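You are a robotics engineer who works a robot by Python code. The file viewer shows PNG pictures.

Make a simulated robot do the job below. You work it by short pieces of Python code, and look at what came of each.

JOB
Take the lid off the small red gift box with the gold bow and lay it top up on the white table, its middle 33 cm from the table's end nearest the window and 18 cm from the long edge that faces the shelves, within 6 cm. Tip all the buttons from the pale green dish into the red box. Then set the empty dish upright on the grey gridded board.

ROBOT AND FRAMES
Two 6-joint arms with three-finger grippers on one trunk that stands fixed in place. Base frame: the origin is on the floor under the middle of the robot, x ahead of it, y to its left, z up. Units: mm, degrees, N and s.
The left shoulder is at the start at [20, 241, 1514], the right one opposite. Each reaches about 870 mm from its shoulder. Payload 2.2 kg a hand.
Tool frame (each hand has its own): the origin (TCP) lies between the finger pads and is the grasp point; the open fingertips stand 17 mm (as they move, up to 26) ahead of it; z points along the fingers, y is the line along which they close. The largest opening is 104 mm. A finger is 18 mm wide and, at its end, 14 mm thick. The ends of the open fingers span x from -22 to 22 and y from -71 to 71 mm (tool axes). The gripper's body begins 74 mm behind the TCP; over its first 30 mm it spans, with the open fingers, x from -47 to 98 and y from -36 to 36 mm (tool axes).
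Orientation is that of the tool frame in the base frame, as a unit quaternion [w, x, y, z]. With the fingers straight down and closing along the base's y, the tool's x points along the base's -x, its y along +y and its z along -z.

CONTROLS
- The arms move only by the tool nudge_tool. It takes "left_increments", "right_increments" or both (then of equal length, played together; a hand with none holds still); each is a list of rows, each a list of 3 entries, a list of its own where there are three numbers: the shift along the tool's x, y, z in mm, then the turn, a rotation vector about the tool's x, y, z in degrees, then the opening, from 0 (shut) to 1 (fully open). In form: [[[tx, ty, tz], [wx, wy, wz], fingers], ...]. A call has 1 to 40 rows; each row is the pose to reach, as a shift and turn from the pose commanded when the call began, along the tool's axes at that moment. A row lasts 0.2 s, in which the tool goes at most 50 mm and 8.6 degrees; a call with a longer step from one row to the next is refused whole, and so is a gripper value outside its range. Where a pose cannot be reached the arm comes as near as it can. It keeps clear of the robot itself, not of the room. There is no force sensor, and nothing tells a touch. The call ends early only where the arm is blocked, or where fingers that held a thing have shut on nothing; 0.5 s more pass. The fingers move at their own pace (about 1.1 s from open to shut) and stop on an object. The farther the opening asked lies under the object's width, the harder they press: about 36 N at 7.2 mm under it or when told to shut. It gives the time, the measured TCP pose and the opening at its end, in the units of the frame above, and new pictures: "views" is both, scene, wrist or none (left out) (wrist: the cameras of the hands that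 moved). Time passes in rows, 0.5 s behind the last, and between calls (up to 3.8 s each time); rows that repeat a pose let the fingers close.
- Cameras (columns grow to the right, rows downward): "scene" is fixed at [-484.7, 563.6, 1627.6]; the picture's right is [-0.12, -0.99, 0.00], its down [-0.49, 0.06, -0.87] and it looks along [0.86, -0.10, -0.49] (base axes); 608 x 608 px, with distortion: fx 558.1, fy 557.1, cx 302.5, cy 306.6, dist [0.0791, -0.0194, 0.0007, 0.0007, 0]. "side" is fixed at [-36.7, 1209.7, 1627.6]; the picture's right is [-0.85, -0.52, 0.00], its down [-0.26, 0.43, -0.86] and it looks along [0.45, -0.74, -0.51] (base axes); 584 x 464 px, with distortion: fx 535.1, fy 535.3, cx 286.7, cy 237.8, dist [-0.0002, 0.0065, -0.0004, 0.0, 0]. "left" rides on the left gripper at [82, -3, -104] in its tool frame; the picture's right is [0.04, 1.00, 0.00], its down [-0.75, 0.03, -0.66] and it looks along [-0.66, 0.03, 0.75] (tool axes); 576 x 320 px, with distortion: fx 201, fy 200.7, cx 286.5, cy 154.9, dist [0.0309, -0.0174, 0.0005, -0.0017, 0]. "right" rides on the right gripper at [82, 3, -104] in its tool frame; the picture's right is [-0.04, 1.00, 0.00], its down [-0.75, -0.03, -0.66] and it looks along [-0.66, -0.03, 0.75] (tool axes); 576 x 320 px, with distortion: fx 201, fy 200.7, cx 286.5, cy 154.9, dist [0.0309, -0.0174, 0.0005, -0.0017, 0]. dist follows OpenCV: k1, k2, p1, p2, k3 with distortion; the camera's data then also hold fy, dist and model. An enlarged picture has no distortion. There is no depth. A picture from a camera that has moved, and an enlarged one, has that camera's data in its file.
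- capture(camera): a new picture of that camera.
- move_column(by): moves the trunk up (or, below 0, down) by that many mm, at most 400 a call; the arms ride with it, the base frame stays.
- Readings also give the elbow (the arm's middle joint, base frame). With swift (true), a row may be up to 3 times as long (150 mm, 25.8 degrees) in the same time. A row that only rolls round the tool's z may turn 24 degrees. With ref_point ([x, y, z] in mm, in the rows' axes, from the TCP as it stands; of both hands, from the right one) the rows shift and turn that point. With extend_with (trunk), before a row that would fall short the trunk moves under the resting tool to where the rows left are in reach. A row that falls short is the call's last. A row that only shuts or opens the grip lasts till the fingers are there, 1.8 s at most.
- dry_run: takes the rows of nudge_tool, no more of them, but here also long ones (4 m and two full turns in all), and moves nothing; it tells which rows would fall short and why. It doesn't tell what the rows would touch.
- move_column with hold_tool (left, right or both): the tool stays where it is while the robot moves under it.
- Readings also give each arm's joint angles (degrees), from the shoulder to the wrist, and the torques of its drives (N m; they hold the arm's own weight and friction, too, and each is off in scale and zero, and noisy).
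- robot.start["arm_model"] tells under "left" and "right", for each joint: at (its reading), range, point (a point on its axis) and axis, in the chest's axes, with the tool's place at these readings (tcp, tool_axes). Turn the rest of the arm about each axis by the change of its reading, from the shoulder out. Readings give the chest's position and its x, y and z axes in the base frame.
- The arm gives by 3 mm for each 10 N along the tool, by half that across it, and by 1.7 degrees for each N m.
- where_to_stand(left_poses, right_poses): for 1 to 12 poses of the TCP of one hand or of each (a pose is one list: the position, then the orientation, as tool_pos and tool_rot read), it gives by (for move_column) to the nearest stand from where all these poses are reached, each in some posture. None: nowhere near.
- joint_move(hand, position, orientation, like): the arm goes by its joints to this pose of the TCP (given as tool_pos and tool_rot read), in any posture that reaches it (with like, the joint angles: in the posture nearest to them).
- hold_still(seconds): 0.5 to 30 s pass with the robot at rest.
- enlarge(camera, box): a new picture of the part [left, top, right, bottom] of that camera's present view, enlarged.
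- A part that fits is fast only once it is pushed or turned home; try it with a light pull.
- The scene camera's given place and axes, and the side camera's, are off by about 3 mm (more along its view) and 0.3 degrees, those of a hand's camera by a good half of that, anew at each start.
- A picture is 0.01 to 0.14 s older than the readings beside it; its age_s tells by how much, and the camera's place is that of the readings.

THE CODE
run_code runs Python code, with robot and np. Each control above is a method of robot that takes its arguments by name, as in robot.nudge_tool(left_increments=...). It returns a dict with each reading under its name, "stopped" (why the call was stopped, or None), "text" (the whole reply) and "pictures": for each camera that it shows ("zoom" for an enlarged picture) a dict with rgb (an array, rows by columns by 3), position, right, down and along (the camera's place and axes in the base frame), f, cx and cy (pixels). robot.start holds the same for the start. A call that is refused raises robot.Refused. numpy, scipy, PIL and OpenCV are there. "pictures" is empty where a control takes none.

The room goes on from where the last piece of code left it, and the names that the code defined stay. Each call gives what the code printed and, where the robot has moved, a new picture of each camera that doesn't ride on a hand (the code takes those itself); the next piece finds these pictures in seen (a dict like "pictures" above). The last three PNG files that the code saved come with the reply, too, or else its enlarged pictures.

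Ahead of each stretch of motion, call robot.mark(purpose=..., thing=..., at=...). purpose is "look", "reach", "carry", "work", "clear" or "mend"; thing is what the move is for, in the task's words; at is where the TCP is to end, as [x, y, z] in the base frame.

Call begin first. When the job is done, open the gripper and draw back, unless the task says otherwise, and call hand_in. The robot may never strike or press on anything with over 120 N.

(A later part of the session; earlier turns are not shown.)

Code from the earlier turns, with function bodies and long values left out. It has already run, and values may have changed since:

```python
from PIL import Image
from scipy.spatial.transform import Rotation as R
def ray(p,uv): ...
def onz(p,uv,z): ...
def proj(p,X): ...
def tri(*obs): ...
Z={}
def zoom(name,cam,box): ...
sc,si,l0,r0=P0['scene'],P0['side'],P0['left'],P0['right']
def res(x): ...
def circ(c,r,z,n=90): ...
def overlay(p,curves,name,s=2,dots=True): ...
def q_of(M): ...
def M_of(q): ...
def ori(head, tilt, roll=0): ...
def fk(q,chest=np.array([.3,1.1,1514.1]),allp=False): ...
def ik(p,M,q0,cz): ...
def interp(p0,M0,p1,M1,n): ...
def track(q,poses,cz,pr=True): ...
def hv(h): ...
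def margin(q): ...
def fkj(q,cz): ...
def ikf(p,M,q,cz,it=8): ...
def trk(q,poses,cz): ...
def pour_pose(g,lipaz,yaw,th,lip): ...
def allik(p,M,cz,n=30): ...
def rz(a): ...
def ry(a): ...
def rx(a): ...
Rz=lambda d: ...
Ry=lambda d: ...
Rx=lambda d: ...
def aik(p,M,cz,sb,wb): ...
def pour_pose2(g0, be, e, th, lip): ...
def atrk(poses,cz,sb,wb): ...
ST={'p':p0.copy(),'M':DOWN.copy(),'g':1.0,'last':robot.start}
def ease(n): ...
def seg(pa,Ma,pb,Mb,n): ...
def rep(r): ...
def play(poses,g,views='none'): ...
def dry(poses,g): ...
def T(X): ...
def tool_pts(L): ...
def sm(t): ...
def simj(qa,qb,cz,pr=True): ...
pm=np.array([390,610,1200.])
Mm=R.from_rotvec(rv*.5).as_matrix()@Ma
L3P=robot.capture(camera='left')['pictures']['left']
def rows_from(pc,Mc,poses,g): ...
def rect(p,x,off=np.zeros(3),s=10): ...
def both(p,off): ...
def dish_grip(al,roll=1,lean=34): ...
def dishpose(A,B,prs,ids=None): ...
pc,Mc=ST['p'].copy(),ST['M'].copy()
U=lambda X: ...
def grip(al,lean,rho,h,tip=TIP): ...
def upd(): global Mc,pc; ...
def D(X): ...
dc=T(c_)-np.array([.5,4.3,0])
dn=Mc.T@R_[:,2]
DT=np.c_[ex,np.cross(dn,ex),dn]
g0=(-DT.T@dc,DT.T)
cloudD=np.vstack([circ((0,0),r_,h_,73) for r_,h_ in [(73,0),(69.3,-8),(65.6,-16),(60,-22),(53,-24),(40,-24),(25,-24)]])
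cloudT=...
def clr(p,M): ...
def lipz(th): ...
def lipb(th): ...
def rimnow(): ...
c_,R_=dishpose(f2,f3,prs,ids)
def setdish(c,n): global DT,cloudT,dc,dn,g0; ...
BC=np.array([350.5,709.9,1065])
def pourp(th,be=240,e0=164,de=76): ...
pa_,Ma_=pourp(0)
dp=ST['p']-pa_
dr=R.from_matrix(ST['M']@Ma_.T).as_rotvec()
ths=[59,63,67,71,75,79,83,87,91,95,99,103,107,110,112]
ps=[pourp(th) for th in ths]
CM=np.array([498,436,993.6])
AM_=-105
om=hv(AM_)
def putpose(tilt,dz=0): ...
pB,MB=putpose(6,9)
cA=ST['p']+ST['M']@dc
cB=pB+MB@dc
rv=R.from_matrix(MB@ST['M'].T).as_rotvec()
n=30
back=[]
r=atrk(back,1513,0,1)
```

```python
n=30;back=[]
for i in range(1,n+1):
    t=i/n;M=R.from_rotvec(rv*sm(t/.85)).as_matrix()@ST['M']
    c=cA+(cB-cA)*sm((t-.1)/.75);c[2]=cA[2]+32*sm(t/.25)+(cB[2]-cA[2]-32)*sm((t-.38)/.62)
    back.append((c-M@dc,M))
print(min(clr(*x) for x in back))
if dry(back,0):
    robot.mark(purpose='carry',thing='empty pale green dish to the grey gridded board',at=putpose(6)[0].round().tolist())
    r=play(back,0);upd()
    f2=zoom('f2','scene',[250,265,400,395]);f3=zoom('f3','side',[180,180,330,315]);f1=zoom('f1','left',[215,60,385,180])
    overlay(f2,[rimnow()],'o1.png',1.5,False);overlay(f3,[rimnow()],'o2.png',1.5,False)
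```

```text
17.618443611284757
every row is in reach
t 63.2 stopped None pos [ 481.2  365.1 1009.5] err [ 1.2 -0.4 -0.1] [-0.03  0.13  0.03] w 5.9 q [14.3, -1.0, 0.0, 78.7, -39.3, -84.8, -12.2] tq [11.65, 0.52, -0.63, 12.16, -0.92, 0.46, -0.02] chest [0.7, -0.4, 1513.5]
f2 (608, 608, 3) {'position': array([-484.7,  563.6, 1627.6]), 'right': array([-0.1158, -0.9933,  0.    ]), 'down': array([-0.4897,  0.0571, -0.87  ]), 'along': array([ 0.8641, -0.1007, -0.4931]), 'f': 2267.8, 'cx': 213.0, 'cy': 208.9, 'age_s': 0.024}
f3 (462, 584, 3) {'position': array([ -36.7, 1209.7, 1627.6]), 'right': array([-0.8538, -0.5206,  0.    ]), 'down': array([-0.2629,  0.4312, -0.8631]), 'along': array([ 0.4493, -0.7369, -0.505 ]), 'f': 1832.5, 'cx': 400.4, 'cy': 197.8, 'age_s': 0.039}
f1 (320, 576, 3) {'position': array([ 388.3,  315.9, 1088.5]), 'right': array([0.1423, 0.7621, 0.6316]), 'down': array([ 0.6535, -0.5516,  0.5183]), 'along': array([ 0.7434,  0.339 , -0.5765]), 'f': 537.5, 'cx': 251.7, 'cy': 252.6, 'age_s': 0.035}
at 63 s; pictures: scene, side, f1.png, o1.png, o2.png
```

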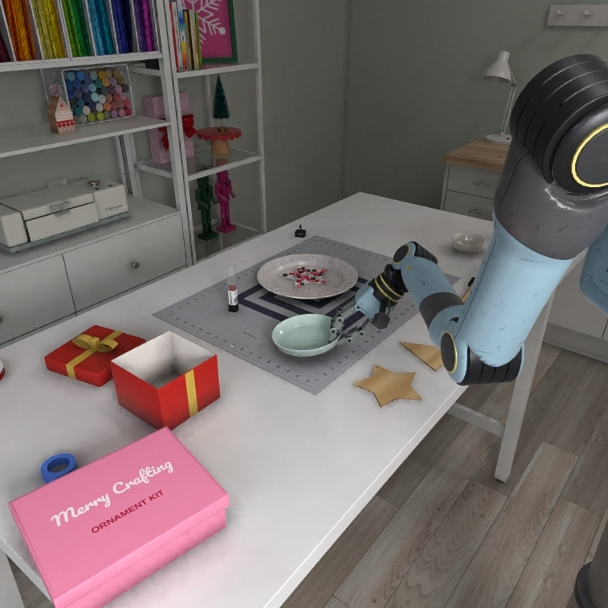

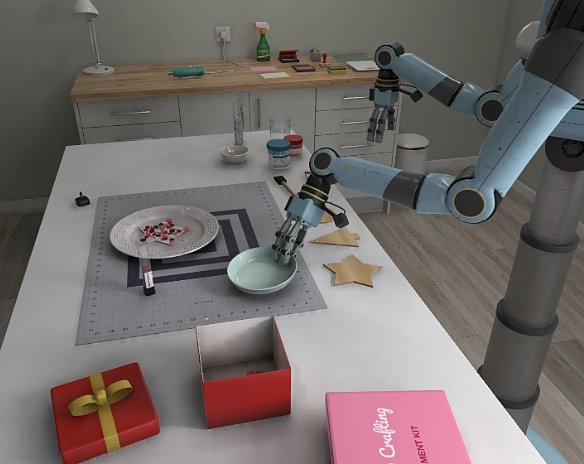

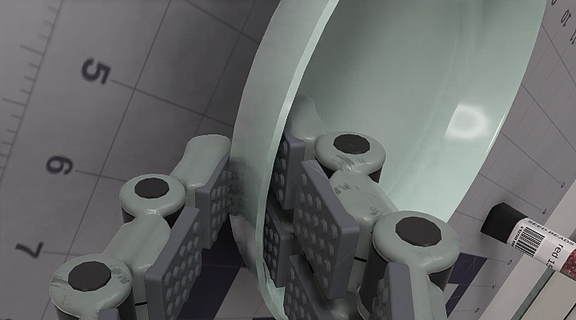

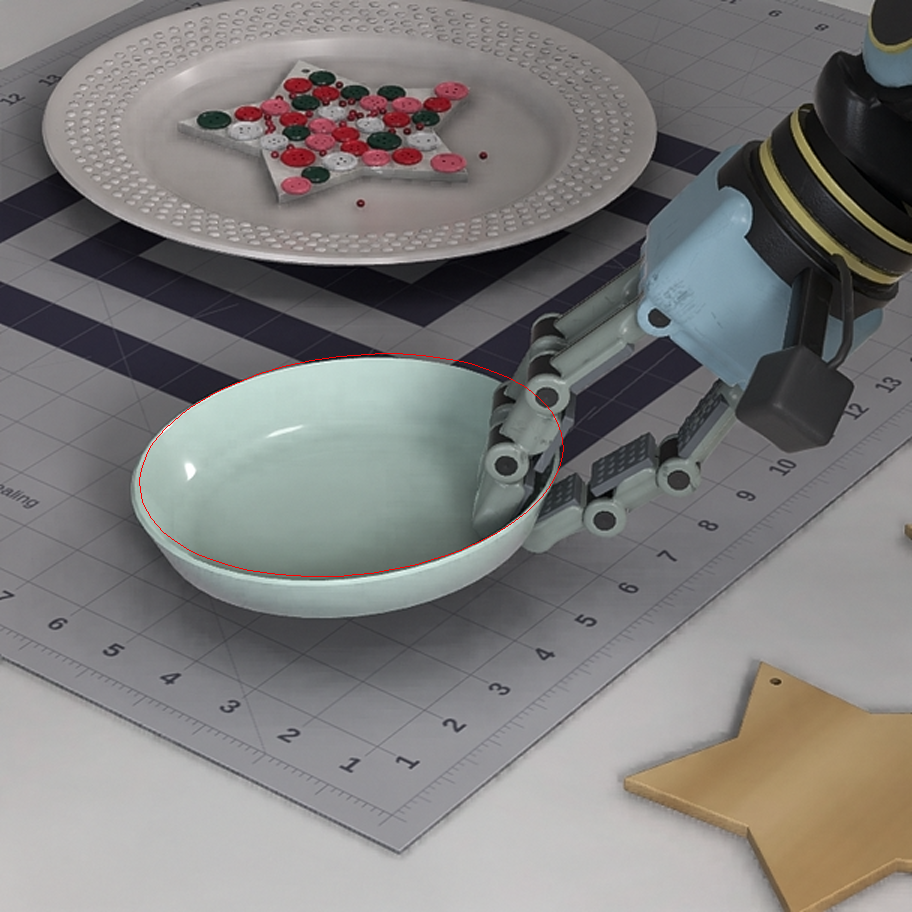

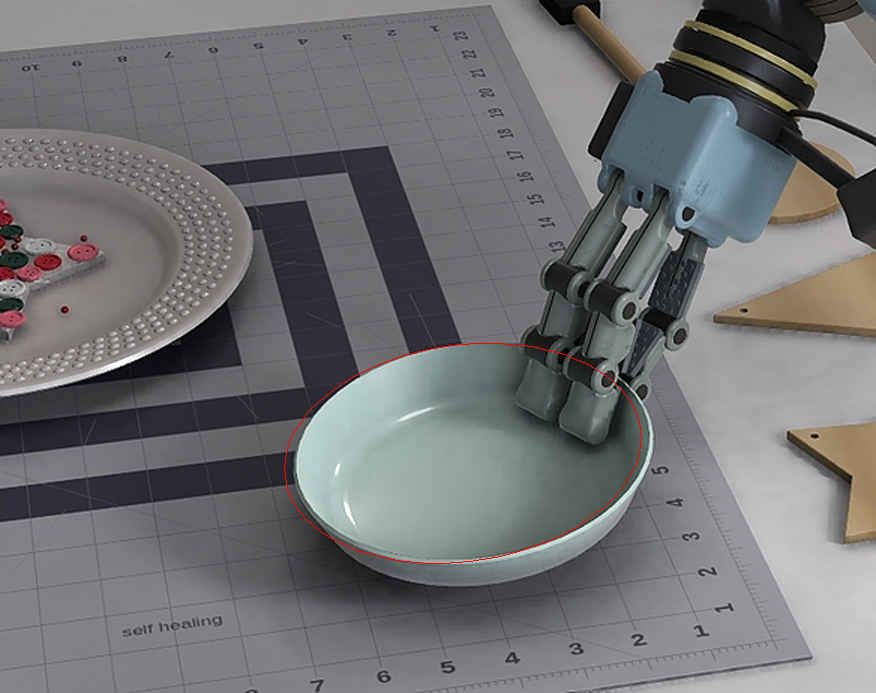

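```python
J=[]
for nm,u,v in [('f joint',(506,466),(609,380)),('t joint',(604,521),(643,392)),('f joint2',(547,397),(629,311)),('t joint2',(678,481),(680,337))]:
    X,e=tri((f2,(np.array(u)+.5)/1.5-.5),(f3,(np.array(v)+.5)/1.5-.5));print(nm,X,e,T(X));J.append(X)
print('mat',[tri((f2,(np.array(u)+.5)/1.5-.5),(f3,(np.array(v)+.5)/1.5-.5)) for u,v in [((400,852),(811,657))]])
tipnow=(J[0]+J[1])/2-19.5*Mc[:,0]+24.5*Mc[:,2];print('tip',tipnow,T(tipnow))
print('dish lowest',(cloudT[:len(cloudD)]@Mc.T+pc)[:,2].min(),'lean',np.degrees(np.arccos(-Mc[2,2])))
```

```text
f joint [ 458.2  391.4 1028. ] [0.5, 0.5] [28.6 27.3 -1.1]
t joint [ 462.3  356.4 1001.4] [0.9, 0.9] [ 16.3 -15.1  -1.6]
f joint2 [ 456.2  378.9 1055. ] [0.6, 0.6] [ 28.1  34.6 -30. ]
t joint2 [ 458.1  332.8 1018.1] [0.8, 0.8] [ 15.4 -23.1 -29.7]
mat [(array([335.2, 443. , 968.8]), [0.8, 0.8])]
tip [482.45350447 384.66494512 995.42254306] [ 3.   6.1 23.2]
dish lowest 978.355051661594 lean 39.18797567205954
at 63 s; pictures: none, as the robot has not moved
```

```python
TIP=np.array([2.5,6,23.2]);p=ST['p'];M=ST['M']
down=[(p+np.array([0,0,-9.5])*t,M) for t in ease(4)]
r=play(down,0)
tip0=ST['p']+M@TIP;ax=np.cross([0,0,1],om);ps=[(ST['p'],M)];gs=[.135]
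for t in ease(8):
    M2=R.from_rotvec(ax*np.radians(-11*t)).as_matrix()@M
    tip=tip0+om*13*t+np.array([0,0,-2.2])*min(1,2*t);ps.append((tip-M2@TIP,M2));gs.append(.135)
print(np.degrees(np.arccos(-ps[-1][1][2,2])))
robot.mark(purpose='clear',thing='empty pale green dish',at=ps[-1][0].round().tolist())
r=play(ps,gs);upd()
f2=zoom('f2','scene',[260,285,380,385]);f3=zoom('f3','side',[210,210,330,305]);f1=zoom('f1','left',[215,60,385,180])
```

```text
t 64.2 stopped None pos [480.1 366.6 998.9] err [ 0.1  1.1 -1.2] [-0.03  0.13  0.03] w 5.9 q [14.4, -0.9, 0.0, 76.6, -39.4, -83.2, -11.0] tq [11.77, 0.0, -0.55, 12.31, -0.98, 0.45, 0.03] chest [0.9, -0.4, 1513.5]
28.26109621213638
t 66.5 stopped None pos [ 478.   356.6 1001.5] err [0.6 0.7 0.2] [ 0.07  0.01 -0.15] w 14.1 q [15.4, 2.2, 0.0, 79.7, -25.6, -89.1, -15.0] tq [12.06, 0.96, -0.54, 11.24, -0.47, 0.2, -0.05] chest [0.7, -0.5, 1513.5]
f2 (608, 608, 3) {'position': array([-484.7,  563.6, 1627.6]), 'right': array([-0.1158, -0.9933,  0.    ]), 'down': array([-0.4897,  0.0571, -0.87  ]), 'along': array([ 0.8641, -0.1007, -0.4931]), 'f': 2830.7, 'cx': 215.6, 'cy': 160.1, 'age_s': 0.03}
f3 (462, 584, 3) {'position': array([ -36.7, 1209.7, 1627.6]), 'right': array([-0.8538, -0.5206,  0.    ]), 'down': array([-0.2629,  0.4312, -0.8631]), 'along': array([ 0.4493, -0.7369, -0.505 ]), 'f': 2601.8, 'cx': 373.2, 'cy': 135.2, 'age_s': 0.045}
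f1 (320, 576, 3) {'position': array([ 388.1,  322.2, 1092.5]), 'right': array([0.1725, 0.8633, 0.4744]), 'down': array([ 0.6808, -0.4525,  0.5759]), 'along': array([ 0.7118,  0.2236, -0.6657]), 'f': 537.5, 'cx': 251.7, 'cy': 252.6, 'age_s': 0.042}
at 67 s; pictures: scene, side, f2.png, f3.png, f1.png
```

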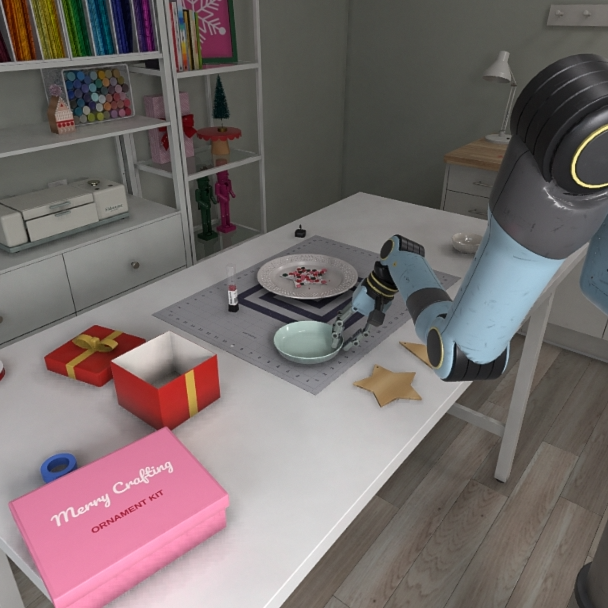

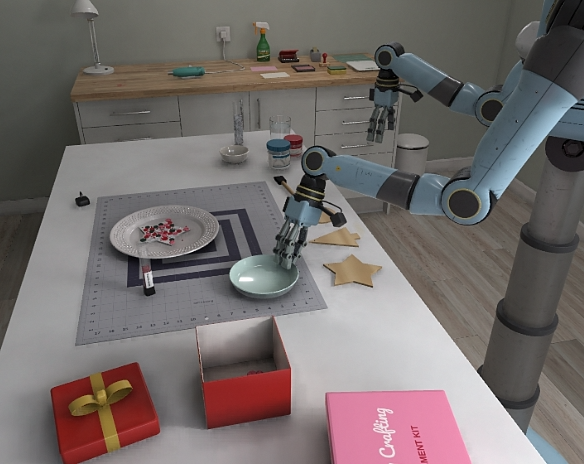

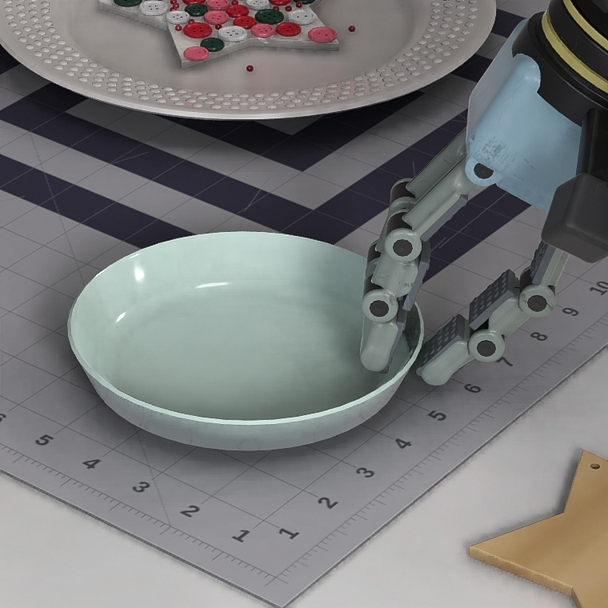

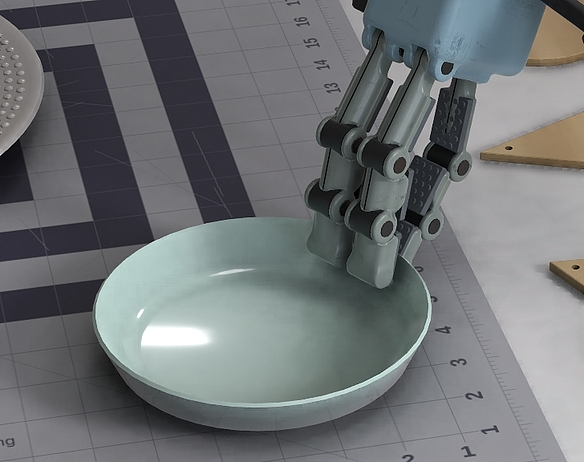

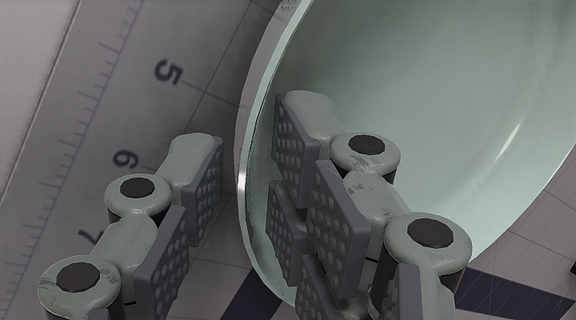

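```python
pe=np.array([400,650,1215.]);Me=Mm
cam=dict(L3P);cam['position']=L3P['position']+pe-pm;print(cam['position'],proj(cam,[BC+88*hv(a)+[0,0,-94] for a in(0,90,180,270)]).round())
p=ST['p'];M=ST['M'];w_=om*np.sin(np.radians(22))+[0,0,np.cos(np.radians(22))]
rv=R.from_matrix(Me@M.T).as_rotvec();n=18;ps=[];gs=[]
for i in range(1,n+1):
    t=i/n;a_=sm(t/.4);b_=sm((t-.2)/.8)
    ps.append((p+60*w_*a_+(pe-p-60*w_)*b_,R.from_rotvec(rv*b_).as_matrix()@M));gs.append(.135+.865*sm((t-.2)/.6))
r=atrk(ps,1513,0,1);print(r[1:] if r else None)
if dry(ps,gs):
    robot.mark(purpose='clear',thing='empty pale green dish',at=pe.tolist())
    r=play(ps,gs,'wrist');LF=r['pictures']['left']
    uv=proj(LF,[BC+91*hv(a) for a in(0,90,180,270)]);bx=[max(0,int(uv[:,0].min())),max(0,int(uv[:,1].min())),int(uv[:,0].max()),int(uv[:,1].max())]
    Image.fromarray(LF['rgb']).resize((1152,640),Image.LANCZOS).save('l1.png')
    z=zoom('inbox','left',bx);Image.fromarray(z['rgb']).resize((1152,640),Image.LANCZOS).save('inbox.png')
```

```text
[ 344.5  664.  1332.5] [[269.  86.]
 [238.   3.]
 [154.  30.]
 [201. 115.]]
(9.178912977207702, np.float64(255.95245448703412), np.float64(542.9534941501275), np.float64(1188.0321921397106))
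every row is in reach
t 70.6 stopped None pos [ 400.6  650.7 1215.6] err [0.6 0.7 0.6] [ 0.23  0.18 -0.04] w 103.5 q [0.5, 68.7, 0.0, 98.4, 38.6, -88.5, -57.2] tq [8.28, 14.87, -0.52, 4.18, -0.69, 0.25, 0.08] chest [0.6, -0.2, 1513.5]
inbox (320, 576, 3) {'position': array([ 345.1,  662.1, 1333.7]), 'right': array([0.8559, 0.3729, 0.3581]), 'down': array([ 0.2788, -0.9163,  0.2878]), 'along': array([ 0.4354, -0.1465, -0.8882]), 'f': 519.4, 'cx': 487.1, 'cy': 396.4, 'age_s': 0.029}
at 71 s; pictures: scene, side, l1.png, inbox.png
```

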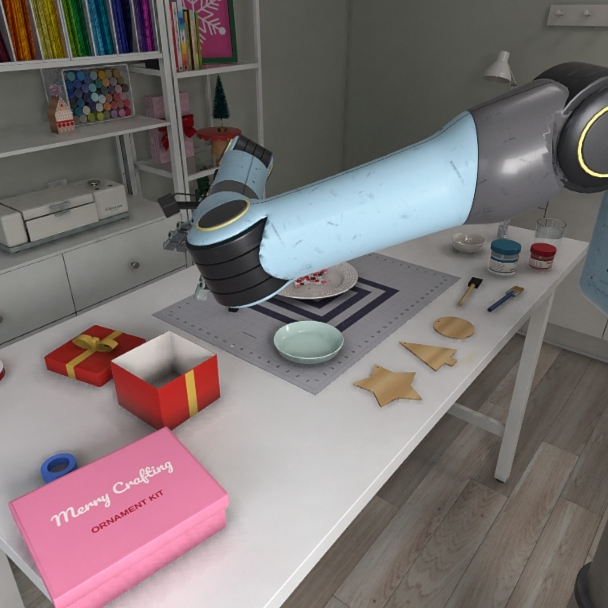

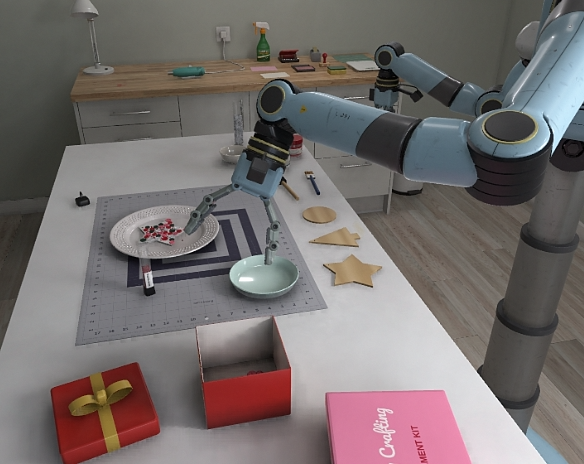

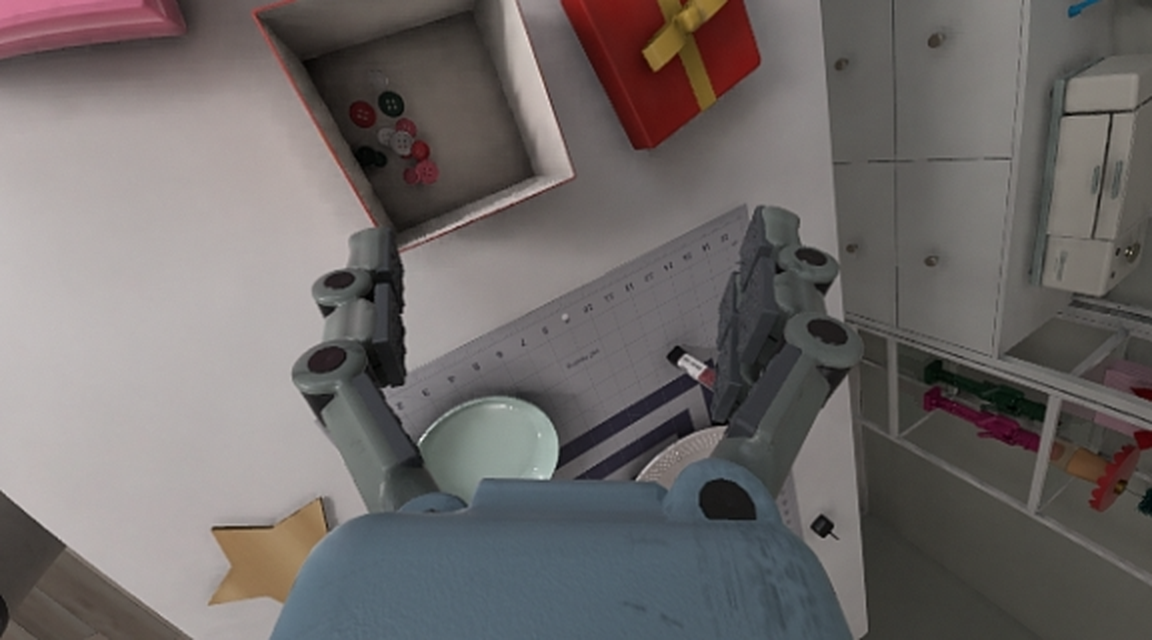

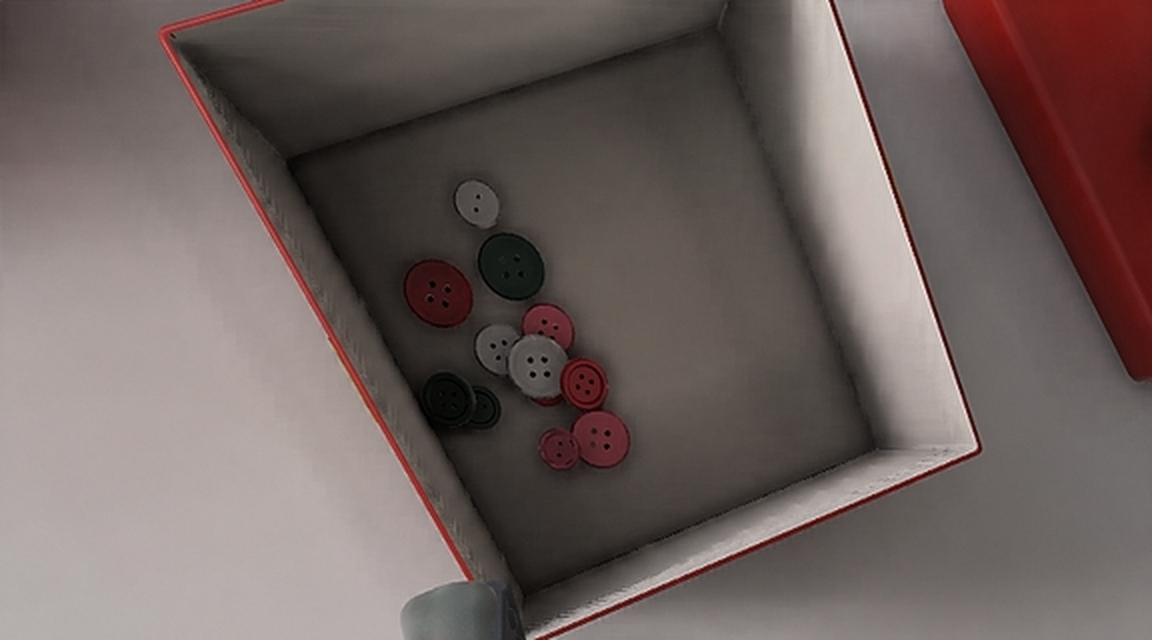

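Request:
hand_in()

```text
Handed in.
```

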